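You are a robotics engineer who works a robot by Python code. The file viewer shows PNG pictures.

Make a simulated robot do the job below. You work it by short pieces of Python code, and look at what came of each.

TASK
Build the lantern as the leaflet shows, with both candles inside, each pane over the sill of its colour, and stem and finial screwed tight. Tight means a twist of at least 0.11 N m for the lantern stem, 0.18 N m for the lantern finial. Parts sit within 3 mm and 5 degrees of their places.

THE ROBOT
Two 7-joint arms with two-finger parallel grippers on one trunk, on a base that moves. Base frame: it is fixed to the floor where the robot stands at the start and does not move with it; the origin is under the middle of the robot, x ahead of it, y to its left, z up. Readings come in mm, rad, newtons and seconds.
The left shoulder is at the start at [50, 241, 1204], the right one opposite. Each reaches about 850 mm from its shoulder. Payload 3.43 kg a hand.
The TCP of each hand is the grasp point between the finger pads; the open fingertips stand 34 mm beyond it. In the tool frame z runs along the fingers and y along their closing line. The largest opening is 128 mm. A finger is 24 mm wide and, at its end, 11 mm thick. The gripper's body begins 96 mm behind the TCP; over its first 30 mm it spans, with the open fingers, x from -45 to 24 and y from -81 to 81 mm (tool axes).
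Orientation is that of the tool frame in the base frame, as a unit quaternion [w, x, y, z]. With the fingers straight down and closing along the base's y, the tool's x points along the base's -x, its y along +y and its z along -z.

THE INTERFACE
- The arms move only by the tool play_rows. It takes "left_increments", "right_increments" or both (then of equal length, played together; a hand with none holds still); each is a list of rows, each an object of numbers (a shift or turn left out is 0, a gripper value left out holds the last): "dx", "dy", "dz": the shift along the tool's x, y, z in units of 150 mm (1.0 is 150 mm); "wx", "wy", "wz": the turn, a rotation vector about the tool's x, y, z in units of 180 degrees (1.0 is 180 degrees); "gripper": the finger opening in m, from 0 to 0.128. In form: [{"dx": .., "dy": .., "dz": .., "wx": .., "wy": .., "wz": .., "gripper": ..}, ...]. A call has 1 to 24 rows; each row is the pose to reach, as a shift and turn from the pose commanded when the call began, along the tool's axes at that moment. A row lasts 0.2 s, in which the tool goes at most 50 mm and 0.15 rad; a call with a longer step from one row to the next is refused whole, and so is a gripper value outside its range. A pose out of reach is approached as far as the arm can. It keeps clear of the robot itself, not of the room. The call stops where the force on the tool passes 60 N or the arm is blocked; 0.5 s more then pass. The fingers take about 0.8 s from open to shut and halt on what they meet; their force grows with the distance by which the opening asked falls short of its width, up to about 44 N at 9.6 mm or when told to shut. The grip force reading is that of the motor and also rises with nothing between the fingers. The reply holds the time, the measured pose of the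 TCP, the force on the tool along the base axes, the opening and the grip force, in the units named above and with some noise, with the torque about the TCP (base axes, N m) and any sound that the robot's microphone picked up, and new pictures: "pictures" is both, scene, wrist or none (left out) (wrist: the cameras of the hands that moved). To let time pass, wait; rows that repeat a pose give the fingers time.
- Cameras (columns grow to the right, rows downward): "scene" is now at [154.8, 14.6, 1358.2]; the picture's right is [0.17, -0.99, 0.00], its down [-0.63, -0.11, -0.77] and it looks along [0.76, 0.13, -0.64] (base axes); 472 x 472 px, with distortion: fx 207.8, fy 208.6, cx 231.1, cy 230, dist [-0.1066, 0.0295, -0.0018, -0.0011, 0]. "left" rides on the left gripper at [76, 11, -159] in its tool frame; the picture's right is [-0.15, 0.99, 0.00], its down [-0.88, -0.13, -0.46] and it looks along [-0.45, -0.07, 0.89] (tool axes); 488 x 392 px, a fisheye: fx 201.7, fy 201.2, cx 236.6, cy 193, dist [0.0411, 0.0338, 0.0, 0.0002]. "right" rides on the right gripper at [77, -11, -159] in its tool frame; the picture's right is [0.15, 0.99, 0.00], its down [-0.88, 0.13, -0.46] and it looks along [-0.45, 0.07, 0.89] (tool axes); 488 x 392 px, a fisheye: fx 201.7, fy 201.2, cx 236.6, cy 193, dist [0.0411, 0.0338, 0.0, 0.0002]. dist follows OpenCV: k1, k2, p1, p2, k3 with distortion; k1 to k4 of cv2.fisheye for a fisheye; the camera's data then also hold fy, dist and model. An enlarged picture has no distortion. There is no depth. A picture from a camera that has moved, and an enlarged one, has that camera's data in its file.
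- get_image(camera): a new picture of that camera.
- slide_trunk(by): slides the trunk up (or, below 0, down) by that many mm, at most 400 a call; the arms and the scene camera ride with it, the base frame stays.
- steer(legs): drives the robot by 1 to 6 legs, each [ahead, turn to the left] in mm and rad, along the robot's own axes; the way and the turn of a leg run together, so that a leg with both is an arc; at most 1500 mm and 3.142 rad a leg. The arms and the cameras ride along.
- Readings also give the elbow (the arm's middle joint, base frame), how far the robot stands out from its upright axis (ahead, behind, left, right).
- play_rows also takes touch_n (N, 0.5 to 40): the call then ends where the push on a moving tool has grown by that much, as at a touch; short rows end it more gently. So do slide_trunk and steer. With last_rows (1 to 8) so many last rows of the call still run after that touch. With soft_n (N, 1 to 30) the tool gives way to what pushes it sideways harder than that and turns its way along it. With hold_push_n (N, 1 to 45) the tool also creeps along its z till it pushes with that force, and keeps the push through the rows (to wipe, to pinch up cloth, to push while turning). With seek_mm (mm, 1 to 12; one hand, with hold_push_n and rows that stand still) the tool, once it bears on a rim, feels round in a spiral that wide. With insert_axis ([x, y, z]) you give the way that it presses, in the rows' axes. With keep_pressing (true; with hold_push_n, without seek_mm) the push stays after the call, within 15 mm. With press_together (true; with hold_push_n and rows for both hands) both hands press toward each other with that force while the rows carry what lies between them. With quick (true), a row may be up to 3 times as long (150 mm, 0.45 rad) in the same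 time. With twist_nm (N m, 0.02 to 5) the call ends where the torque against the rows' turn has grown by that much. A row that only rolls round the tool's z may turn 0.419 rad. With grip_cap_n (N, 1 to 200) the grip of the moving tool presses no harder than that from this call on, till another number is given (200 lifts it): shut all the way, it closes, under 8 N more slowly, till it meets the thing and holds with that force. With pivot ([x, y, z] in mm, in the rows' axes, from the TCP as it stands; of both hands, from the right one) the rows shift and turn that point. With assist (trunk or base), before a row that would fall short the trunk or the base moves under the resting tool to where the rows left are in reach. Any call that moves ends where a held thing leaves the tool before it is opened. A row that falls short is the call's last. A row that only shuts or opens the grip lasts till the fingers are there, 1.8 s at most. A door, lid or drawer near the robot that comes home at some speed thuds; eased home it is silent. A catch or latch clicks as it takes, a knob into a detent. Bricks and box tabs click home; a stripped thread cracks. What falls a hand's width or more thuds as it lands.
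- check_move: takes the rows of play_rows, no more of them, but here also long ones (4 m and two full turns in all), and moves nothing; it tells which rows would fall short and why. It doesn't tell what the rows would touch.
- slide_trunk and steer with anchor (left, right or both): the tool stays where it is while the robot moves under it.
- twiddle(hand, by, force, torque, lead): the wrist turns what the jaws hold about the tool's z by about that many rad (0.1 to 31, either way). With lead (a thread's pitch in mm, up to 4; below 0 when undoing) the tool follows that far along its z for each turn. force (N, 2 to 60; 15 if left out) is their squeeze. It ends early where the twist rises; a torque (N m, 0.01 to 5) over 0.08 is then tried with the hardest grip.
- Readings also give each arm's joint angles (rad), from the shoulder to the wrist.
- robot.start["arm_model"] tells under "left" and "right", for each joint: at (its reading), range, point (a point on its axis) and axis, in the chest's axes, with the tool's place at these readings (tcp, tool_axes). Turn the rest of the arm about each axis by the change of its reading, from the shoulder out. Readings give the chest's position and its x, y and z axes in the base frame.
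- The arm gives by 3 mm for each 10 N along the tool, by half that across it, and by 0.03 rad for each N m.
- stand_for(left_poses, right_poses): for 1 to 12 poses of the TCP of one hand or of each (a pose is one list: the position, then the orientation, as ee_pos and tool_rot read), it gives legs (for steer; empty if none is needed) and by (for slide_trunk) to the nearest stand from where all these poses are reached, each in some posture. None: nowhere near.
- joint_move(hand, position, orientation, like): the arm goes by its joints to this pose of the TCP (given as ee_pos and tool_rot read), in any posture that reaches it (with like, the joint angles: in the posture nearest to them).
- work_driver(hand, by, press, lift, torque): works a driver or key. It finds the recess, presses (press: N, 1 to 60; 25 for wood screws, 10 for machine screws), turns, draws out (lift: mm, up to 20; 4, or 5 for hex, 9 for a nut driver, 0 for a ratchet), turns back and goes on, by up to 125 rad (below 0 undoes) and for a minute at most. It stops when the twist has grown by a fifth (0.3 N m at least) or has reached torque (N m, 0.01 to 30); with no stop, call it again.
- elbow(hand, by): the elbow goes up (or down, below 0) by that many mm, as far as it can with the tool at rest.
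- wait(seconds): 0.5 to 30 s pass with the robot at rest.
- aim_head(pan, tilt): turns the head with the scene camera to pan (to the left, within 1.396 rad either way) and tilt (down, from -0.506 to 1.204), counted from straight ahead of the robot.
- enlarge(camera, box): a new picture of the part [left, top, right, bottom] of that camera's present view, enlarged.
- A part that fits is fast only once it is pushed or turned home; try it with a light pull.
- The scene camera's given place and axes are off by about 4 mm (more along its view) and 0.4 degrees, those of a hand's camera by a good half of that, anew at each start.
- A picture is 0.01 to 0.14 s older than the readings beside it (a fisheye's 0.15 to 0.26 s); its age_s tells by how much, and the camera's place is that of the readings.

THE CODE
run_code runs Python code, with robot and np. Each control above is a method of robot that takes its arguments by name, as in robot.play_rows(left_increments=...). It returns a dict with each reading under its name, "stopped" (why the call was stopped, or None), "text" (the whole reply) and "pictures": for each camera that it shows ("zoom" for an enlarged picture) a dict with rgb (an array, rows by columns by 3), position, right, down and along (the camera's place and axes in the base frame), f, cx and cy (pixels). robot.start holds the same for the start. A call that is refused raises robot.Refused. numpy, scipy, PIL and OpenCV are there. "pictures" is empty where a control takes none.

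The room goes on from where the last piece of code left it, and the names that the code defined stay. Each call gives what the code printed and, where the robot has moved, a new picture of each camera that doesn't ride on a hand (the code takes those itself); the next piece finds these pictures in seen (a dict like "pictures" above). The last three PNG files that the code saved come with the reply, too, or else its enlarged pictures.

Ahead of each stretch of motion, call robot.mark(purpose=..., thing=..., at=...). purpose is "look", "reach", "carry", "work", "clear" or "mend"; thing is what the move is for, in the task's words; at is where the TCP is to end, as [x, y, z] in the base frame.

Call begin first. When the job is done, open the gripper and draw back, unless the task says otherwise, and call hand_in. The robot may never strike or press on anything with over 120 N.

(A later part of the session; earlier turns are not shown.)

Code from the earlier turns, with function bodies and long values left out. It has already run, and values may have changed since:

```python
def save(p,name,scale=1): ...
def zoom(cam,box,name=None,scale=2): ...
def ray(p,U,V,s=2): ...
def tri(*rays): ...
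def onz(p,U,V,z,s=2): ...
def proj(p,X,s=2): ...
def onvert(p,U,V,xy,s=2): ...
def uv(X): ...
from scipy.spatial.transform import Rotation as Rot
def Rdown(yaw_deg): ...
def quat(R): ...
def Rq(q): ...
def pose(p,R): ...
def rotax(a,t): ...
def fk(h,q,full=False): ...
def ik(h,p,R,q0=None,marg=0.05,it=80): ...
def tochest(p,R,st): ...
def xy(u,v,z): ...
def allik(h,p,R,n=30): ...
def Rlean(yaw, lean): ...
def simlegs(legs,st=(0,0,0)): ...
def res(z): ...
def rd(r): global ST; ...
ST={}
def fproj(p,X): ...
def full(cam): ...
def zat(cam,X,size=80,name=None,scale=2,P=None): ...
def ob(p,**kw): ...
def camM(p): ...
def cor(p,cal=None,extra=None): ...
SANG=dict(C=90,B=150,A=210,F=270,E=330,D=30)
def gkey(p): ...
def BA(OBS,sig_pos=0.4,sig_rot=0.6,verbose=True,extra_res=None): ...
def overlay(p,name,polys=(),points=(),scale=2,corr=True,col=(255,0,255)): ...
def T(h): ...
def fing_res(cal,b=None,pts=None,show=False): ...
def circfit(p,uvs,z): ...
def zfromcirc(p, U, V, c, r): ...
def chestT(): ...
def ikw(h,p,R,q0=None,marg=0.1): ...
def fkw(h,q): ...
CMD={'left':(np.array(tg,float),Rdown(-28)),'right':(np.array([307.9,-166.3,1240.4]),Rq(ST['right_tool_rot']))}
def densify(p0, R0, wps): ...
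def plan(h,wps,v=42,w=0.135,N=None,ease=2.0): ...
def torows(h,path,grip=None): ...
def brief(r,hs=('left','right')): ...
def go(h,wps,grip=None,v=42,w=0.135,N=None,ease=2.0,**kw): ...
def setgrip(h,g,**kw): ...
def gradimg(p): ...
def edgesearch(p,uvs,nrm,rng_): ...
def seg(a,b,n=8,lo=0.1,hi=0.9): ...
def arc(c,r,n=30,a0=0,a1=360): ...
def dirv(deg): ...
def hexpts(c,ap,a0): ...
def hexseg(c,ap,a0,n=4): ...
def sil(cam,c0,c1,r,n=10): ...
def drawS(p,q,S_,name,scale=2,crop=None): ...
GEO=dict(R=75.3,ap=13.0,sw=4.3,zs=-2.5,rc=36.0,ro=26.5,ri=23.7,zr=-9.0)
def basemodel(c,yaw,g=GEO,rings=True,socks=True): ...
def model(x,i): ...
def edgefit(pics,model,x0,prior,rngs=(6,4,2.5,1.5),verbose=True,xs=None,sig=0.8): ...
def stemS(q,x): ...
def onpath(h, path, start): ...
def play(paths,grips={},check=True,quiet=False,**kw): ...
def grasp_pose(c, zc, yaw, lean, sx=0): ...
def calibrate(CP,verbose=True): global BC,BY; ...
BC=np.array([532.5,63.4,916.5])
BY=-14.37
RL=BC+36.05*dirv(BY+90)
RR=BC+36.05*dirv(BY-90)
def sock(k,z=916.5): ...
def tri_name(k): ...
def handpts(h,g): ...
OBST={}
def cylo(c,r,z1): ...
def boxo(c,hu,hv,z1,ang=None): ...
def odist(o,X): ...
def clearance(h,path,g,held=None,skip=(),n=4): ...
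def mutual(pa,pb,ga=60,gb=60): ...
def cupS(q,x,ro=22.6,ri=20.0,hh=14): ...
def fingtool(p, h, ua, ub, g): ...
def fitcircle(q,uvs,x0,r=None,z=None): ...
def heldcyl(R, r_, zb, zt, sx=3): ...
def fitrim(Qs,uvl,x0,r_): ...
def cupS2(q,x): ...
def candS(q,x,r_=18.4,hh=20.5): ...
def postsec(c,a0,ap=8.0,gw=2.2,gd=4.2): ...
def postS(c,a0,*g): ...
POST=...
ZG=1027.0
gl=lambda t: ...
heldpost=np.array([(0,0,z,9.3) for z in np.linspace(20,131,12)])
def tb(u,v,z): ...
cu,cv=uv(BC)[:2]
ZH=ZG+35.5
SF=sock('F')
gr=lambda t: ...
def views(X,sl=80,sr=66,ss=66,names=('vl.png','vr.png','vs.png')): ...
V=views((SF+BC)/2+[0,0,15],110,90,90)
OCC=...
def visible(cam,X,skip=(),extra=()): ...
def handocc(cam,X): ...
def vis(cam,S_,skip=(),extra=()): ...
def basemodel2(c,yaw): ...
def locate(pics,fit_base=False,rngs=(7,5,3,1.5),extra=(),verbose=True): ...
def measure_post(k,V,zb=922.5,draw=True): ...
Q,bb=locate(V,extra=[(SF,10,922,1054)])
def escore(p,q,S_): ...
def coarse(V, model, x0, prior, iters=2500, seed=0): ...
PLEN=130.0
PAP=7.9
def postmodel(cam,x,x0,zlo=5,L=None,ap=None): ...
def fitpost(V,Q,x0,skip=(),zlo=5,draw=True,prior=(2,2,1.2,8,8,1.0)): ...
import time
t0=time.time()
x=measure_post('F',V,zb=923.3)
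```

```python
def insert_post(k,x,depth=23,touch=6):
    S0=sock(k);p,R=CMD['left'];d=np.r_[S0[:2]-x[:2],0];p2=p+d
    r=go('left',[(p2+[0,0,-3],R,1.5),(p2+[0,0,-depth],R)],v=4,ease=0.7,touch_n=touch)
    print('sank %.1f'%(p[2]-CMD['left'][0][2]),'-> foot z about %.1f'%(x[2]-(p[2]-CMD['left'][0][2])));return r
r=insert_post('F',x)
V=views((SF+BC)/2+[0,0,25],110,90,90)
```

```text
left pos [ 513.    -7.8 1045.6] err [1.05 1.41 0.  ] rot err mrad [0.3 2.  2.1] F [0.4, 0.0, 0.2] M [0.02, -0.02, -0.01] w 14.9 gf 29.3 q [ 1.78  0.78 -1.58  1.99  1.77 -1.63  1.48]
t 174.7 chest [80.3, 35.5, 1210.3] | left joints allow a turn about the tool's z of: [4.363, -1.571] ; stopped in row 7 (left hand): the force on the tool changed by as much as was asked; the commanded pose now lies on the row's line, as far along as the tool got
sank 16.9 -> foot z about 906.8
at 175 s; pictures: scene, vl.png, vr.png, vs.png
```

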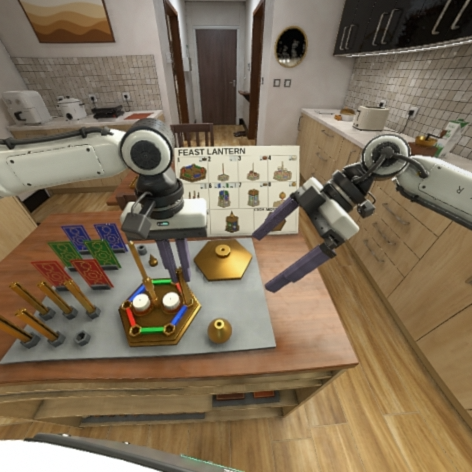

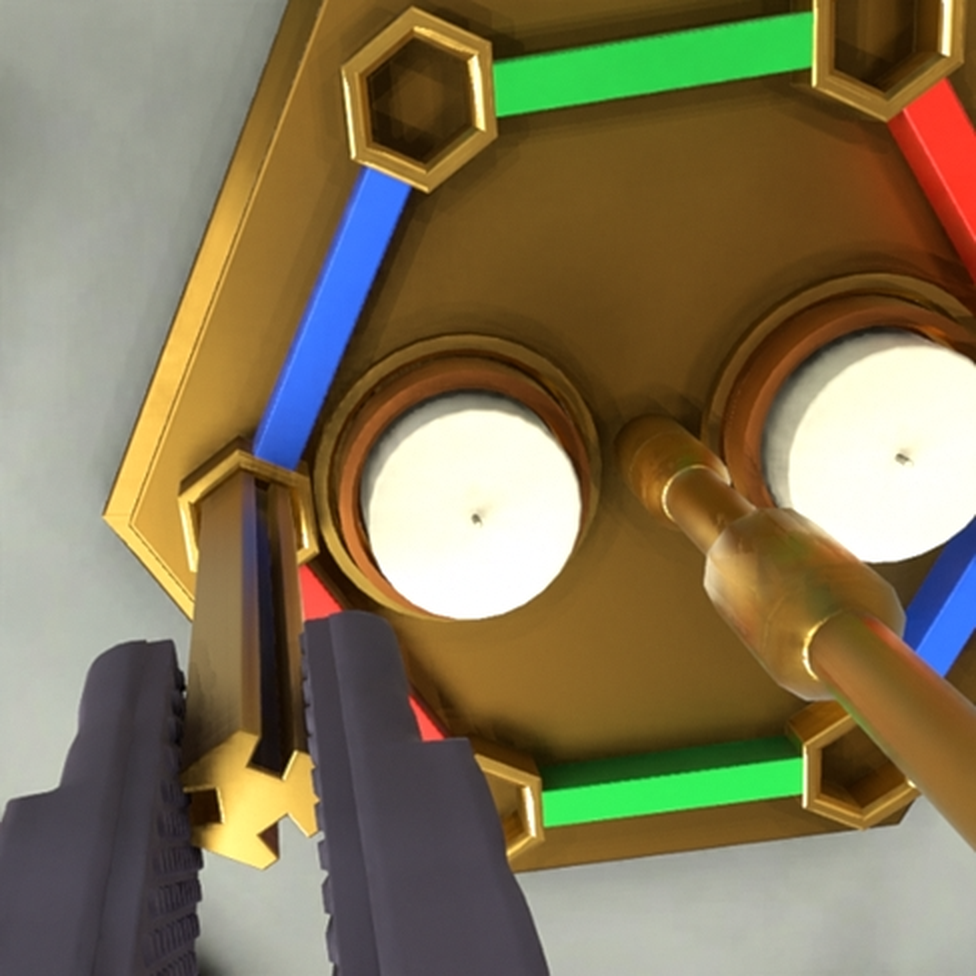

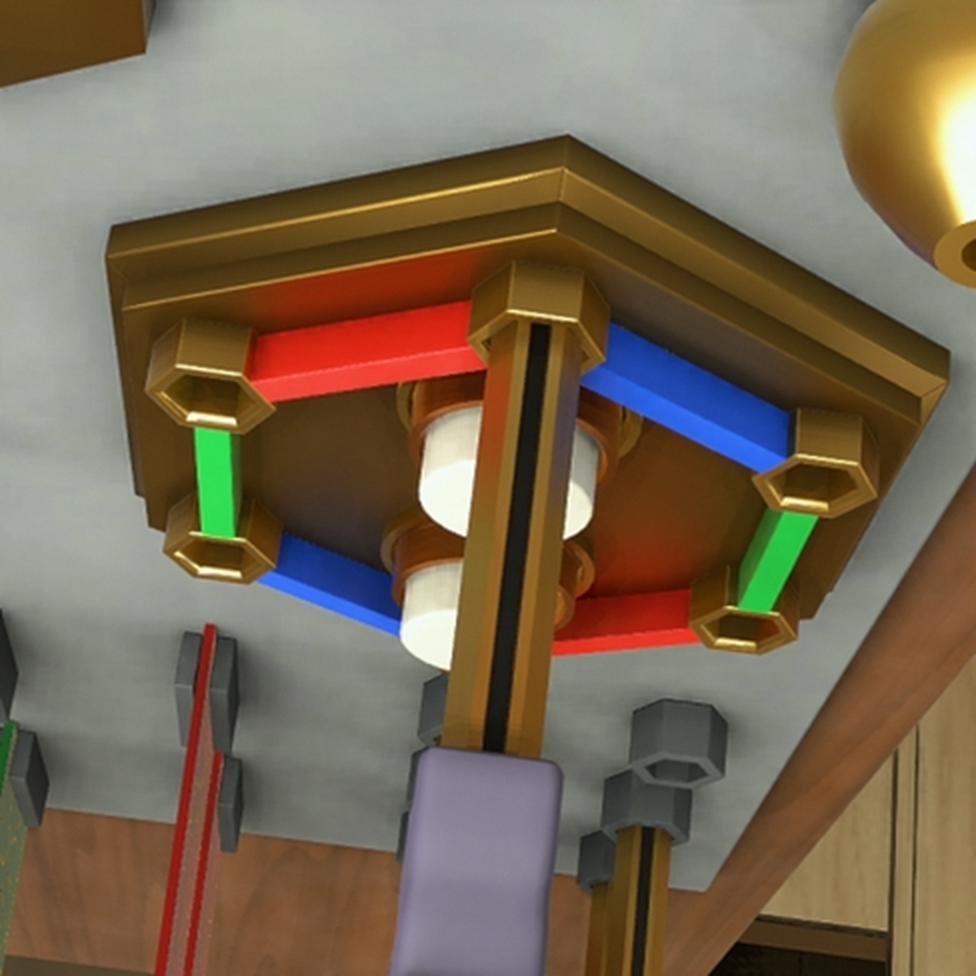

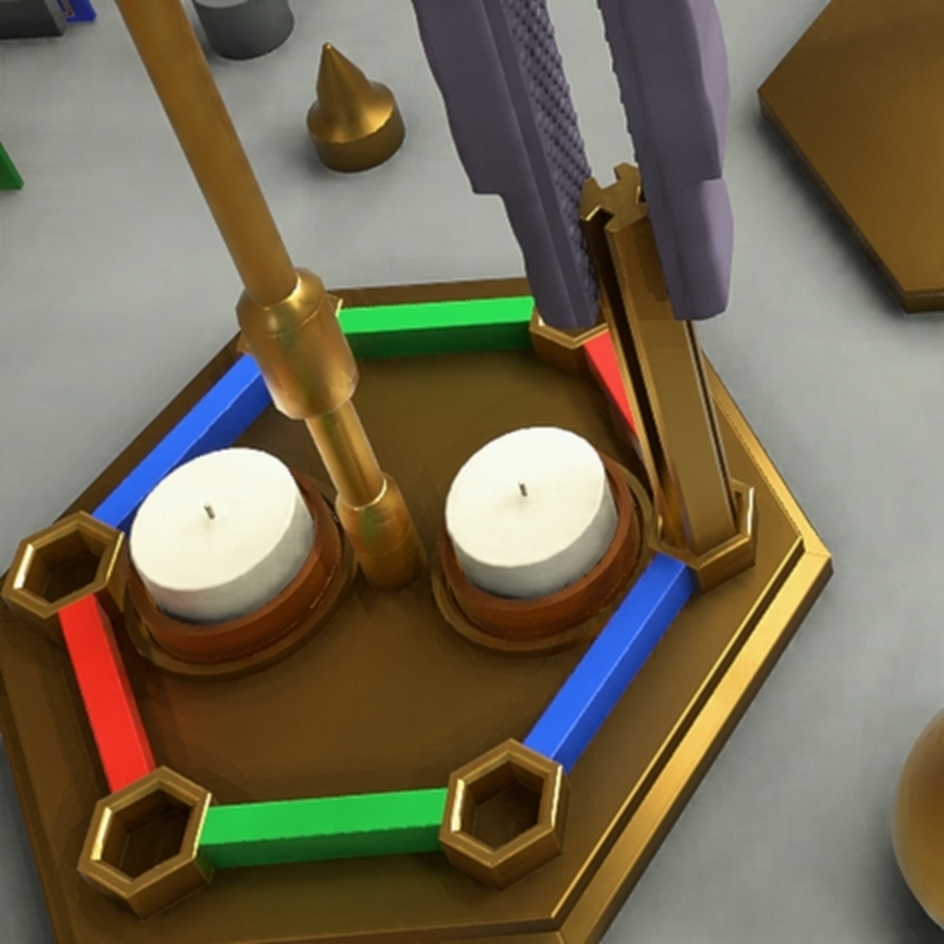

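```python
robot.mark(purpose='work',thing='post',at=[513,-8,1045])
p,R=CMD['left']
r=go('left',[(p+[0,0,-9],R)],v=3,ease=0.7,touch_n=16)
print('sank',p[2]-CMD['left'][0][2],r['text'][-300:])
```

```text
left pos [ 512.5   -8.1 1045.6] err [0.55 1.11 0.  ] rot err mrad [-0.3 -2.   0.1] F [0.4, 0.3, 1.4] M [-0.06, -0.02, 0.01] w 14.9 gf 29.0 q [ 1.78  0.78 -1.58  2.    1.76 -1.64  1.48]
t 176.2 chest [80.2, 35.5, 1210.1] | left joints allow a turn about the tool's z of: [4.363, -1.571] ; stopped in row 5 (left hand): the force on the tool changed by as much as was asked; the commanded pose now lies on the row's line, as far along as the tool got
sank 0.0 1]
chest axes: [[0.8769, -0.4807, 0.0003], [0.4807, 0.8769, 0.0001], [-0.0003, 0.0001, 1.0]]
head pan, tilt: [0.171, 0.696]
stops so far: 1
stopped in row 5 (left hand): the force on the tool changed by as much as was asked; the commanded pose now lies on the row's line, as far along as the tool got
at 176 s; pictures: scene
```

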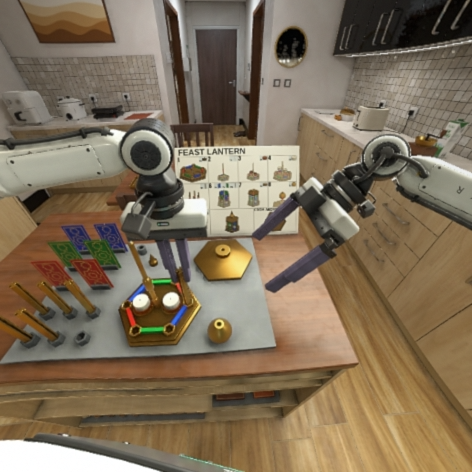

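```python
ZTOP=1036.0
def placed(k):
    OBST['P'+k]=cylo(sock(k),9.3,ZTOP+1);OCC['P'+k]=(sock(k),9.3,904,ZTOP)
def guard(h,pa,g,held=None,skip=(),mind=2.0):
    res_={};prev=CMD[h]
    for p,R,t in pa:
        for s in(0.33,0.66,1):
            pp=prev[0]+(p-prev[0])*s;RR_=prev[1]@Rot.from_rotvec(s*Rot.from_matrix(prev[1].T@R).as_rotvec()).as_matrix()
            H=handpts(h,g(t) if callable(g) else g)
            if held is not None: H=np.vstack([H,held])
            X=pp+H[:,:3]@RR_.T
            for k,o in OBST.items():
                if k in skip: continue
                d=(odist(o,X)-H[:,3]).min()
                if k not in res_ or d<res_[k][0]: res_[k]=(round(float(d),1),round(float(t),2))
        prev=(p,R)
    near=sorted(res_.items(),key=lambda a:a[1][0])[:4];print(len(pa),'rows; nearest',near)
    if near[0][1][0]<mind: raise RuntimeError('too close')
def fetch_post(i,yaw,via):
    robot.mark(purpose='clear',thing='post',at=[float(a) for a in (CMD['left'][0]+[0,0,55]).round()])
    setgrip('left',32,quiet=True)
    p0,R0_=CMD['left'];R=Rdown(yaw);P_=POST[i][:2]
    wl=[(np.r_[p0[:2],1104],R0_,18)]+[(tb(u,v,1100),R,40) for u,v in via]+[(np.r_[P_,1088],R,22),(np.r_[P_,ZG],R)]
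    pa=plan('left',wl,v=38);guard('left',pa,32)
    robot.mark(purpose='reach',thing='post',at=[float(a) for a in np.r_[P_,ZG].round()])
    play({'left':pa});setgrip('left',0);del OBST[f'p{i}']
    if not 14<ST['left_grip_width']<16: raise RuntimeError('odd grip')
def carry_post(k,yaw,via,bias=(-1,0)):
    p0,R0_=CMD['left'];R=Rdown(yaw);S_=sock(k)[:2]+bias;y0=np.degrees(np.arctan2(-R0_[1,0],-R0_[0,0]));n=len(via)+1
    wl=[(np.r_[p0[:2],ZG+66],R0_,18)]+[(tb(u,v,ZG+64),Rdown(y0+(yaw-y0)*(j+1)/n),40) for j,(u,v) in enumerate(via)]+[(np.r_[S_,ZG+60],R,15),(np.r_[S_,ZH],R)]
    pa=plan('left',wl,v=34);guard('left',pa,16,heldpost)
    robot.mark(purpose='carry',thing='post',at=[float(a) for a in np.r_[S_,1045.5].round()])
    play({'left':pa})
    V=views((sock(k)*2+BC)/3+[0,0,15],115,90,95,(None,None,None));return V,measure_post(k,V,zb=923.3)
placed('F')
fetch_post(3,BY,[(cu-68,cv-5)])
V,x=carry_post('E',BY-60,[(cu+20,cv+110),(cu+72,cv+25)])
```

```text
13 rows; nearest [('p3', (6.3, 4.0)), ('PF', (6.6, 0.68)), ('stem', (16.1, 1.61)), ('p4', (19.0, 4.0))]
left pos [ 568.9  226.2 1027.4] err [-0.45  1.1   0.4 ] rot err mrad [0.  0.  0.1] F [0.1, 1.4, 0.4] M [-0.01, 0.02, 0.0] w 32.0 gf 0.1 q [ 1.7   1.54 -1.52  2.12  1.67 -1.72  0.84]
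t 179.9 chest [79.6, 35.2, 1211.3] | left joints allow a turn about the tool's z of: [3.84, -2.094]
left pos [ 568.2  225.4 1026.9] err [-1.15  0.3  -0.1 ] rot err mrad [-2.2 -1.7  0.1] F [0.3, 0.0, -0.2] M [-0.06, 0.01, -0.03] w 15.0 gf 29.0 q [ 1.69  1.54 -1.52  2.12  1.67 -1.72  0.84]
t 181.3 chest [79.6, 35.2, 1211.3] | left joints allow a turn about the tool's z of: [3.84, -2.094]
13 rows; nearest [('sE', (5.7, 5.0)), ('sill5', (8.5, 5.0)), ('sill0', (9.2, 5.0)), ('p4', (27.8, 0.18))]
left pos [ 584.6   12.  1061.7] err [-0.66  1.19 -0.8 ] rot err mrad [0.8 4.4 3.8] F [0.6, -0.5, -0.9] M [0.01, 0.0, -0.01] w 15.0 gf 28.4 q [ 1.74  0.82 -1.5   1.78  1.73 -1.74  0.18]
t 184.2 chest [80.7, 35.3, 1206.9] | left joints allow a turn about the tool's z of: [3.142, -2.793]
edges [167, 168, 218] median res px 0.25
base [532.5   63.4  916.5  -14.37] extras [[0.3, -0.6, -1.3, 0.8, 0.1, -0.1], [0.8, -1.0, -1.2, 0.0, 0.6, -0.1], [-0.1, 0.3, 0.2, 0.1, 0.2, 0.2]]
edges [85, 50, 34] median res px 0.28
E foot offset [-1.13  2.9 ] z 923.1 tilt [ 11.43 -20.33] turn err 0.48
at 184 s; pictures: scene, o0.png, o1.png, o2.png
```

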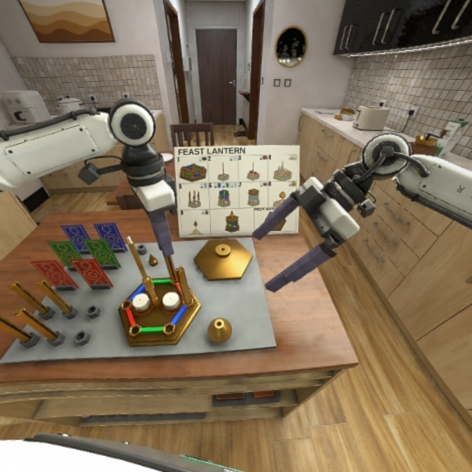

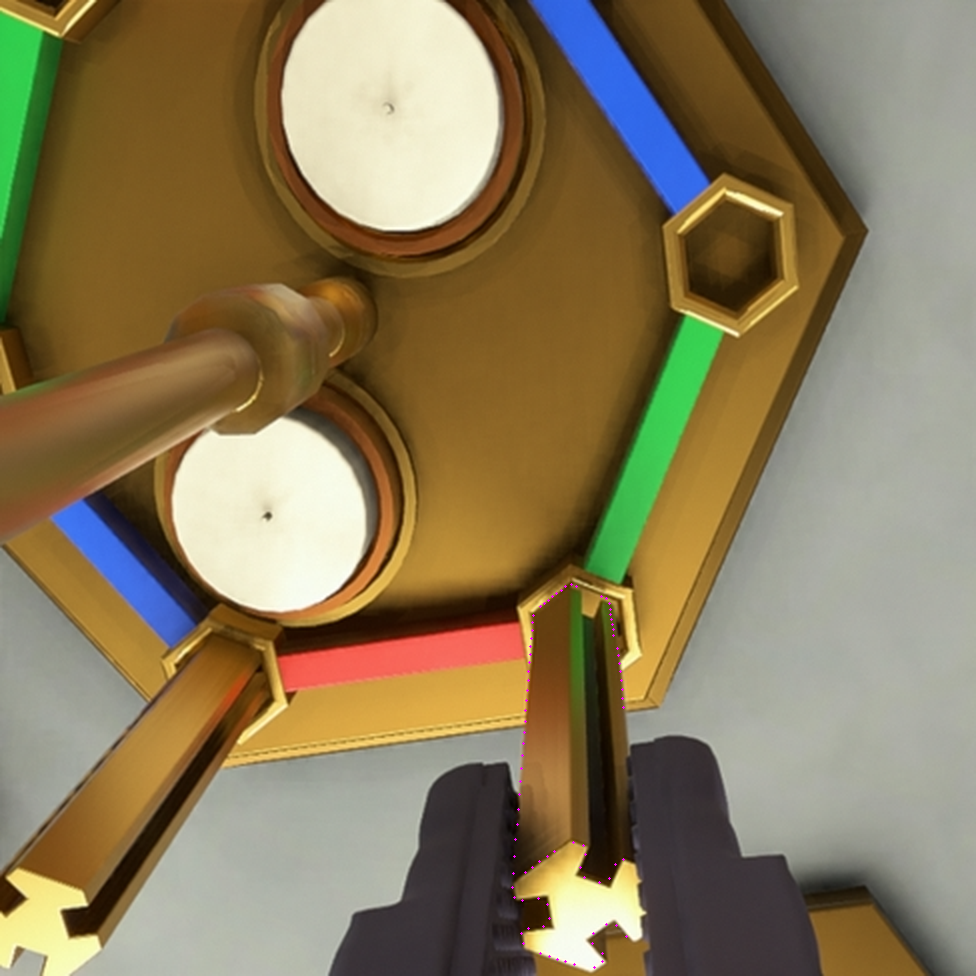

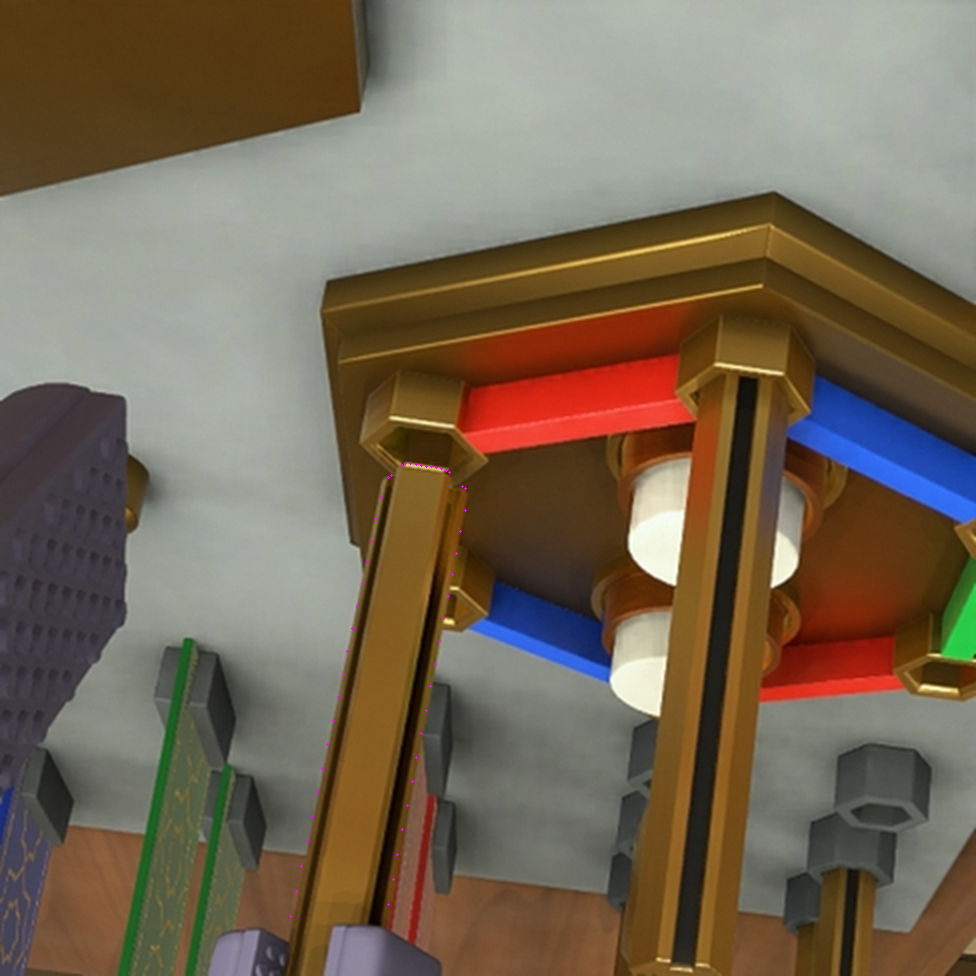

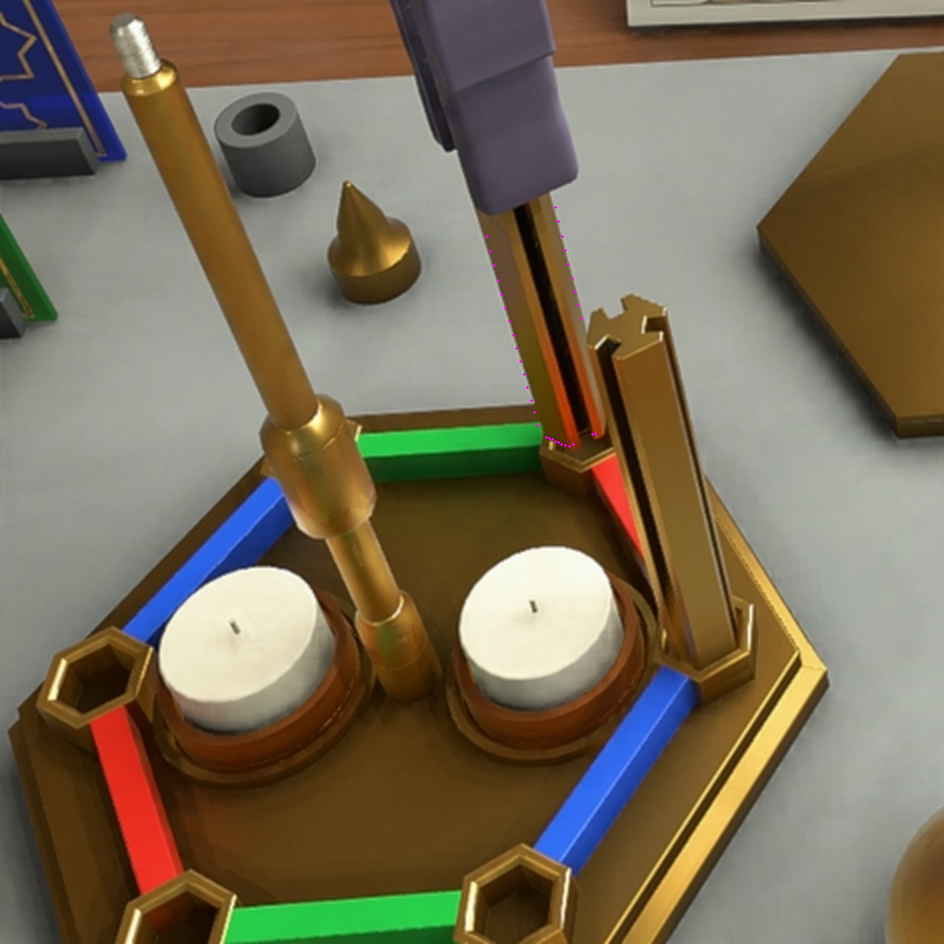

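```python
def insert_post(k,x,depth=25,touch=10,kt=0.8):
    S0=sock(k);p,R=CMD['left'];foot=np.array(x[:3]);dR=Rot.from_rotvec(np.array([x[4],-x[3],0])*kt/1000).as_matrix()
    p2=np.r_[S0[:2],foot[2]]+dR@(p-foot);R2=dR@R
    r=go('left',[(p2+[0,0,-2.5],R2,1.2),(p2+[0,0,-depth],R2)],v=4,w=0.012,ease=0.7,touch_n=touch)
    print('sank %.1f'%(p[2]-CMD['left'][0][2]),'TCP z %.1f'%ST['left_ee_pos'][2])
    if not r['stopped'] or ST['left_ee_pos'][2]>1047.5: raise RuntimeError('post not home')
    placed(k);return r
r=insert_post('E',x)
CMD['left']=(CMD['left'][0]+[-0.1,0.7,0],CMD['left'][1])
fetch_post(4,BY-60,[(cu+72,cv+40)])
V,x=carry_post('D',BY-60,[(cu+5,cv+135)],bias=(0,0))
```

```text
left pos [ 585.1   11.4 1046.1] err [-0.01  1.22  0.  ] rot err mrad [5.4 4.8 2.6] F [-0.4, 0.1, 0.7] M [0.05, 0.12, -0.03] w 15.0 gf 29.0 q [ 1.72  0.84 -1.53  1.8   1.7  -1.68  0.18]
t 186.6 chest [80.4, 35.2, 1206.5] | left joints allow a turn about the tool's z of: [3.142, -2.793] ; stopped in row 9 (left hand): the force on the tool changed by as much as was asked; the commanded pose now lies on the row's line, as far along as the tool got
sank 16.4 TCP z 1046.1
13 rows; nearest [('PE', (5.6, 0.22)), ('p4', (6.4, 4.0)), ('p1', (22.7, 4.0)), ('stem', (27.4, 1.77))]
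left pos [ 582.9  283.3 1023.1] err [-1.32 -0.22 -3.9 ] rot err mrad [0.  0.  5.4] F [-1.1, 0.0, -0.2] M [0.0, 0.0, 0.01] w 32.2 gf 0.0 q [ 1.69  1.66 -1.5   2.04  1.65 -1.75 -0.41]
t 190.3 chest [80.8, 34.6, 1206.0] | left joints allow a turn about the tool's z of: [2.443, -3.316]
left pos [ 582.9  283.3 1023.2] err [-1.32 -0.22 -3.8 ] rot err mrad [0.  0.  5.4] F [0.2, 0.3, 0.8] M [-0.02, 0.0, 0.03] w 15.0 gf 28.9 q [ 1.69  1.66 -1.5   2.04  1.65 -1.75 -0.41]
t 191.8 chest [80.8, 34.6, 1206.0] | left joints allow a turn about the tool's z of: [2.443, -3.316]
11 rows; nearest [('sD', (5.7, 4.0)), ('sill0', (9.1, 4.0)), ('sill1', (9.1, 4.0)), ('stem', (29.5, 4.0))]
left pos [ 604.7   84.2 1060.7] err [-0.22  0.54 -1.8 ] rot err mrad [0.  0.  5.4] F [0.2, -0.2, -0.6] M [0.0, -0.01, -0.02] w 15.0 gf 29.1 q [ 1.75  1.03 -1.51  1.84  1.72 -1.75  0.03]
t 194.4 chest [79.8, 35.7, 1207.7] | left joints allow a turn about the tool's z of: [2.967, -2.967]
edges [157, 155, 228] median res px 0.24
base [532.5   63.4  916.5  -14.37] extras [[-0.3, -1.2, -0.7, 1.0, -0.0, -1.0], [0.9, -1.0, -1.1, -0.0, 0.6, 0.4], [-0.1, 0.2, 0.1, -0.0, 0.1, 0.1]]
edges [86, 29, 26] median res px 0.26
D foot offset [1.09 0.09] z 924.7 tilt [  3.71 -12.68] turn err 0.13
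at 194 s; pictures: scene, o0.png, o1.png, o2.png
```

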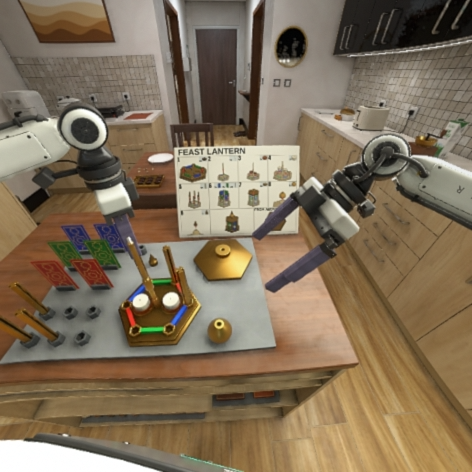

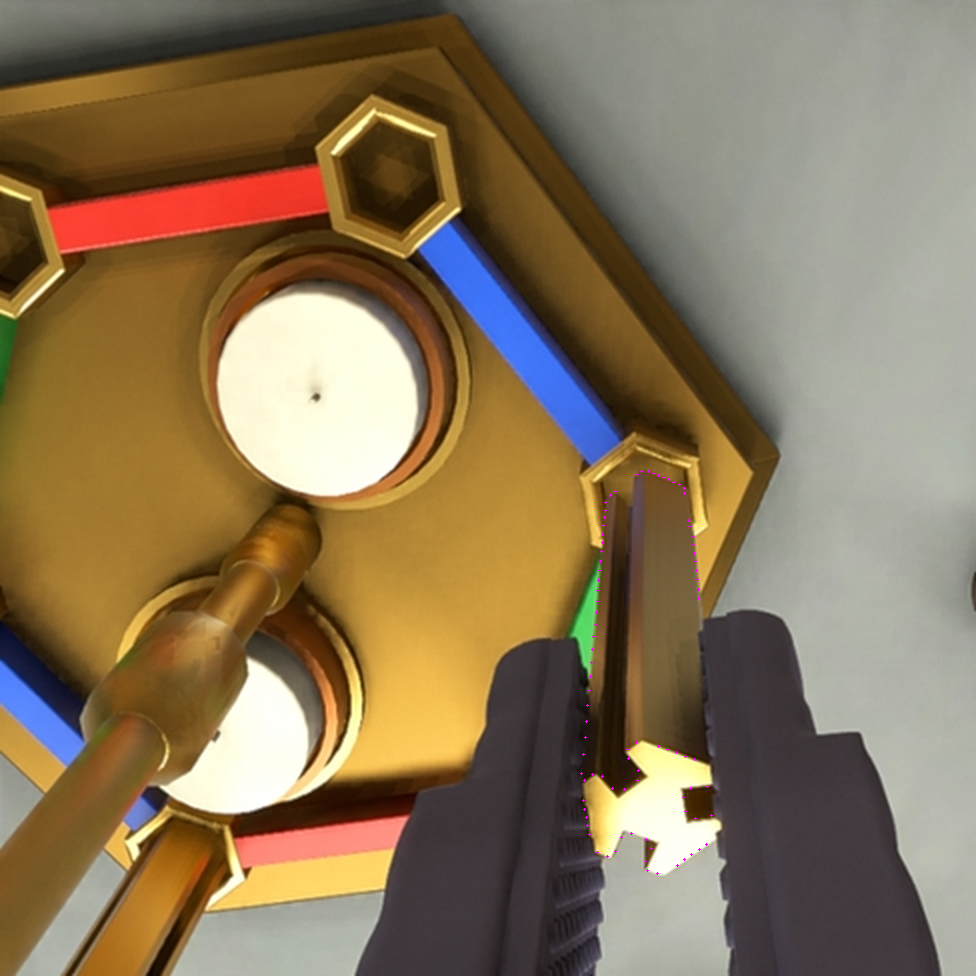

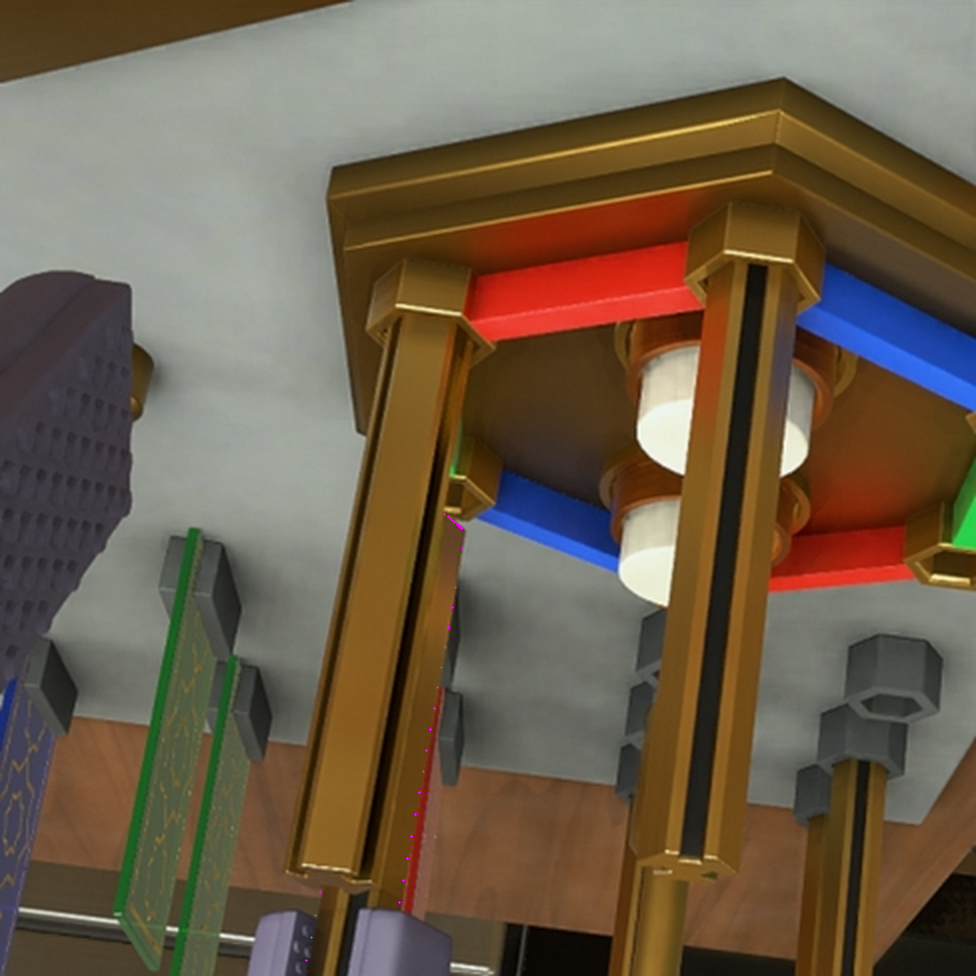

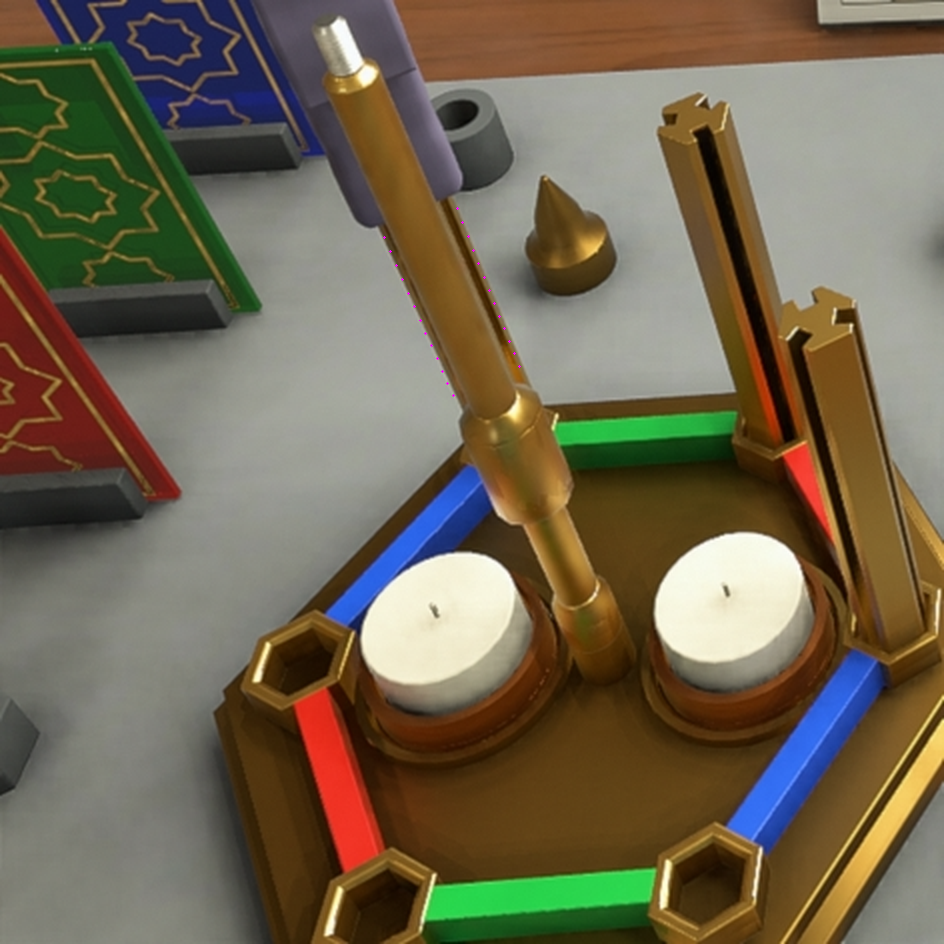

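```python
def resync(h='left',k=0.5,kr=0.3):
    p,R=T(h);e=Rot.from_matrix(R@CMD[h][1].T).as_rotvec()
    CMD[h]=(CMD[h][0]+k*(p-CMD[h][0]),Rot.from_rotvec(kr*e).as_matrix()@CMD[h][1])
ZPICK=1023.2
def insert_post(k,x,depth=25,touch=10,kt=0.8):
    S0=sock(k);p,R=CMD['left'];foot=np.array(x[:3]);dR=Rot.from_rotvec(np.array([x[4],-x[3],0])*kt/1000).as_matrix()
    p2=np.r_[S0[:2],foot[2]]+dR@(p-foot);R2=dR@R
    r=go('left',[(p2+[0,0,-2.5],R2,1.2),(p2+[0,0,-depth],R2)],v=4,w=0.012,ease=0.7,touch_n=touch)
    print('TCP z over the pick: %.1f'%(ST['left_ee_pos'][2]-ZPICK))
    if not r['stopped'] or ST['left_ee_pos'][2]-ZPICK>21: raise RuntimeError('post not home')
    CMD['left']=(CMD['left'][0]-[0,0,1.0],CMD['left'][1])
    placed(k);return r
resync(k=0.7)
r=insert_post('D',x)
fetch_post(1,BY-60,[(cu+20,cv+130)]);ZPICK=ST['left_ee_pos'][2];resync()
V,x=carry_post('A',BY,[(cu-69,cv+70)],bias=(0,0))
```

```text
left pos [ 602.6   85.1 1041.9] err [-0.67 -0.23  0.  ] rot err mrad [1.7 1.8 2.2] F [0.3, 0.4, -0.1] M [0.03, -0.08, 0.01] w 15.0 gf 28.8 q [ 1.7   1.06 -1.52  1.87  1.69 -1.71  0.03]
t 196.7 chest [79.7, 35.8, 1207.6] | left joints allow a turn about the tool's z of: [2.967, -2.967] ; stopped in row 8 (left hand): the force on the tool changed by as much as was asked; the commanded pose now lies on the row's line, as far along as the tool got
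TCP z over the pick: 18.7
12 rows; nearest [('PD', (5.7, 0.64)), ('p1', (6.1, 3.61)), ('stem', (12.0, 0.2)), ('p2', (31.0, 3.61))]
left pos [ 520.2  299.4 1027.1] err [-0.6  -0.22  0.1 ] rot err mrad [-2.   4.   3.8] F [0.1, -0.2, -0.1] M [0.01, 0.01, -0.01] w 32.2 gf 0.1 q [ 1.73  1.85 -1.49  2.26  1.69 -1.78 -0.38]
t 200.2 chest [80.4, 35.6, 1206.6] | left joints allow a turn about the tool's z of: [2.618, -3.316]
left pos [ 520.1  299.4 1027.1] err [-0.7  -0.22  0.1 ] rot err mrad [-2.8 -0.4  3.8] F [0.2, 0.1, 0.2] M [0.01, 0.0, -0.01] w 15.0 gf 28.0 q [ 1.73  1.85 -1.49  2.26  1.69 -1.78 -0.38]
t 201.7 chest [80.5, 35.6, 1206.6] | left joints allow a turn about the tool's z of: [2.618, -3.316]
14 rows; nearest [('sA', (5.7, 4.0)), ('sill3', (9.1, 4.0)), ('sill4', (9.1, 4.0)), ('sB', (32.5, 2.59))]
left pos [ 460.2   42.8 1062.2] err [ 0.12 -0.34 -0.3 ] rot err mrad [2.5 3.7 2.1] F [0.5, 0.7, 0.3] M [0.01, 0.03, -0.01] w 15.0 gf 28.7 q [ 1.82  0.92 -1.49  2.25  1.86 -1.69  1.6 ]
t 205.0 chest [81.1, 34.1, 1206.5] | left joints allow a turn about the tool's z of: [4.538, -1.396]
edges [170, 166, 186] median res px 0.23
base [532.5   63.4  916.5  -14.37] extras [[-0.3, 0.1, 0.5, -0.1, 0.3, -0.9], [0.9, -0.8, -0.8, 0.2, 0.6, -0.4], [-0.2, 0.2, 0.3, -0.1, 0.2, 0.3]]
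edges [85, 50, 80] median res px 0.36
A foot offset [-0.22 -0.22] z 923.0 tilt [20.13 -3.2 ] turn err -0.06
at 205 s; pictures: scene, o0.png, o1.png, o2.png
```

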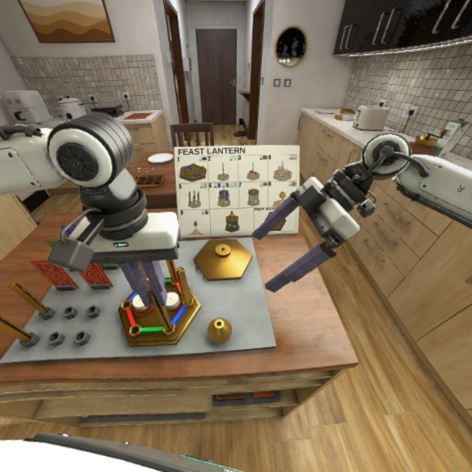

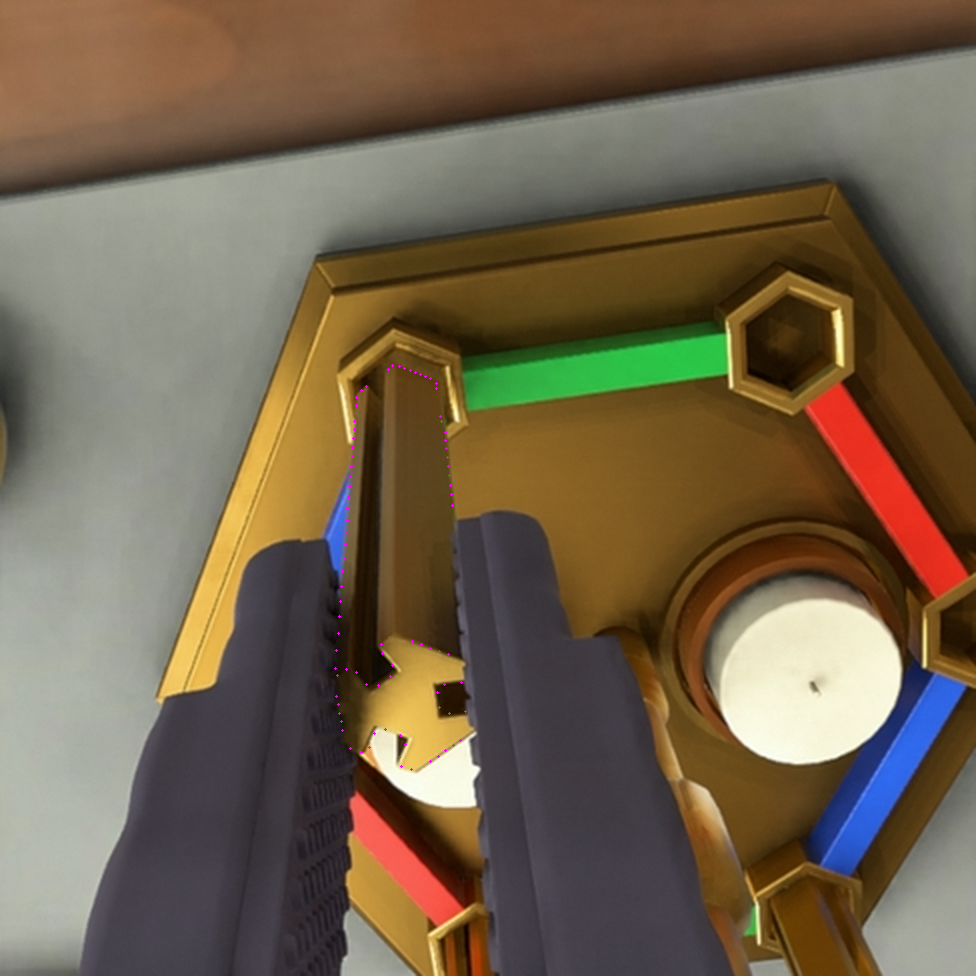

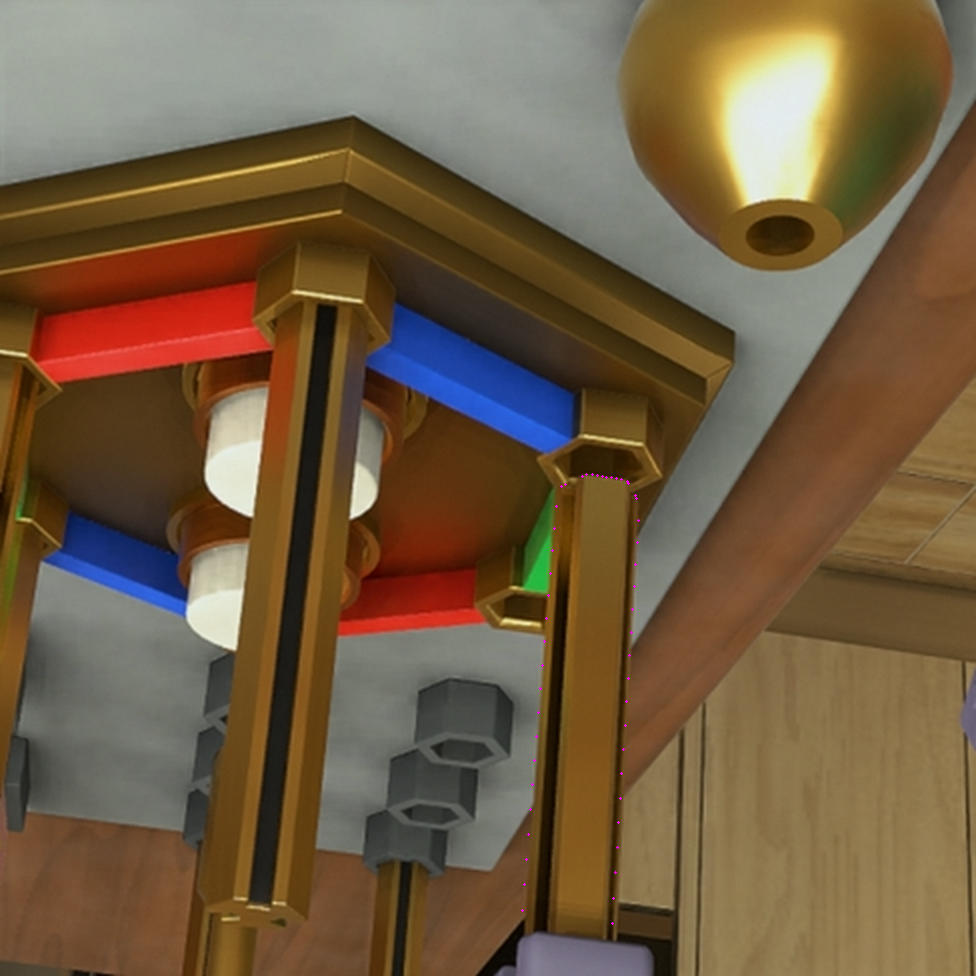

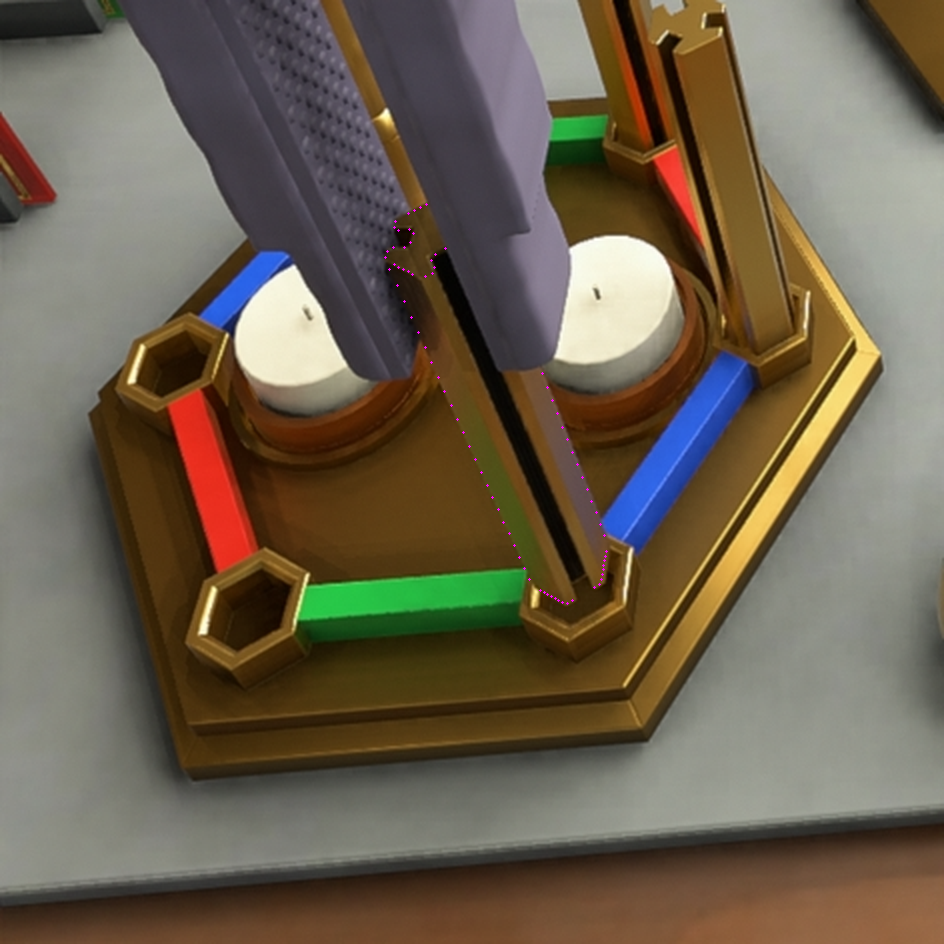

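```python
r=insert_post('A',x,kt=0.5)
fetch_post(2,BY,[(cu-69,cv+110)]);ZPICK=ST['left_ee_pos'][2];resync()
V,x=carry_post('B',BY,[],bias=(0,0))
```

```text
left pos [ 458.    43.6 1044.4] err [-0.9   0.02  0.  ] rot err mrad [0.3 0.1 2.1] F [0.3, 0.4, 0.7] M [0.03, 0.06, 0.03] w 15.0 gf 28.7 q [ 1.78  0.93 -1.53  2.29  1.79 -1.65  1.62]
t 207.1 chest [80.5, 36.0, 1211.2] | left joints allow a turn about the tool's z of: [4.538, -1.396] ; stopped in row 8 (left hand): the force on the tool changed by as much as was asked; the commanded pose now lies on the row's line, as far along as the tool got
TCP z over the pick: 17.3
14 rows; nearest [('p2', (6.2, 3.59)), ('PA', (6.6, 0.69)), ('stem', (24.0, 0.21)), ('PF', (45.8, 0.69))]
left pos [ 535.9  358.2 1028.3] err [0.26 0.14 1.3 ] rot err mrad [ 4.  -0.5  0.1] F [-0.7, -0.1, 0.5] M [-0.02, 0.01, -0.02] w 32.2 gf 0.1 q [ 1.6   1.96 -1.4   2.14  1.66 -1.74  0.43]
t 210.7 chest [79.1, 34.8, 1210.9] | left joints allow a turn about the tool's z of: [3.316, -2.443]
left pos [ 535.6  358.5 1027.2] err [-0.04  0.44  0.2 ] rot err mrad [ 4.  -0.5 -1.9] F [0.3, 0.0, 1.3] M [-0.01, 0.04, -0.03] w 15.2 gf 31.0 q [ 1.6   1.96 -1.4   2.14  1.66 -1.74  0.44]
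t 211.9 chest [79.2, 34.7, 1210.9] | left joints allow a turn about the tool's z of: [3.316, -2.443]
12 rows; nearest [('sB', (5.7, 3.0)), ('sill2', (9.1, 3.0)), ('sill3', (9.1, 3.0)), ('stem', (33.8, 3.0))]
left pos [ 478.8  116.1 1062.6] err [0.06 0.11 0.1 ] rot err mrad [ 4.  -0.5  0.1] F [0.4, 0.0, -1.1] M [-0.02, 0.0, 0.0] w 15.2 gf 31.2 q [ 1.58  1.19 -1.22  2.34  1.83 -1.83  1.44]
t 214.8 chest [79.1, 34.7, 1210.8] | left joints allow a turn about the tool's z of: [4.363, -1.571]
edges [120, 167, 181] median res px 0.25
base [532.5   63.4  916.5  -14.37] extras [[-1.0, -0.6, 0.6, 0.5, -0.3, -0.4], [0.8, -0.8, -1.2, -0.1, 0.8, -0.6], [-0.1, 0.2, 0.1, -0.1, 0.1, -0.0]]
edges [106, 26, 70] median res px 0.28
B foot offset [-1.32 -0.27] z 923.1 tilt [ 9.74 -2.24] turn err 1.08
at 215 s; pictures: scene, o0.png, o1.png, o2.png
```

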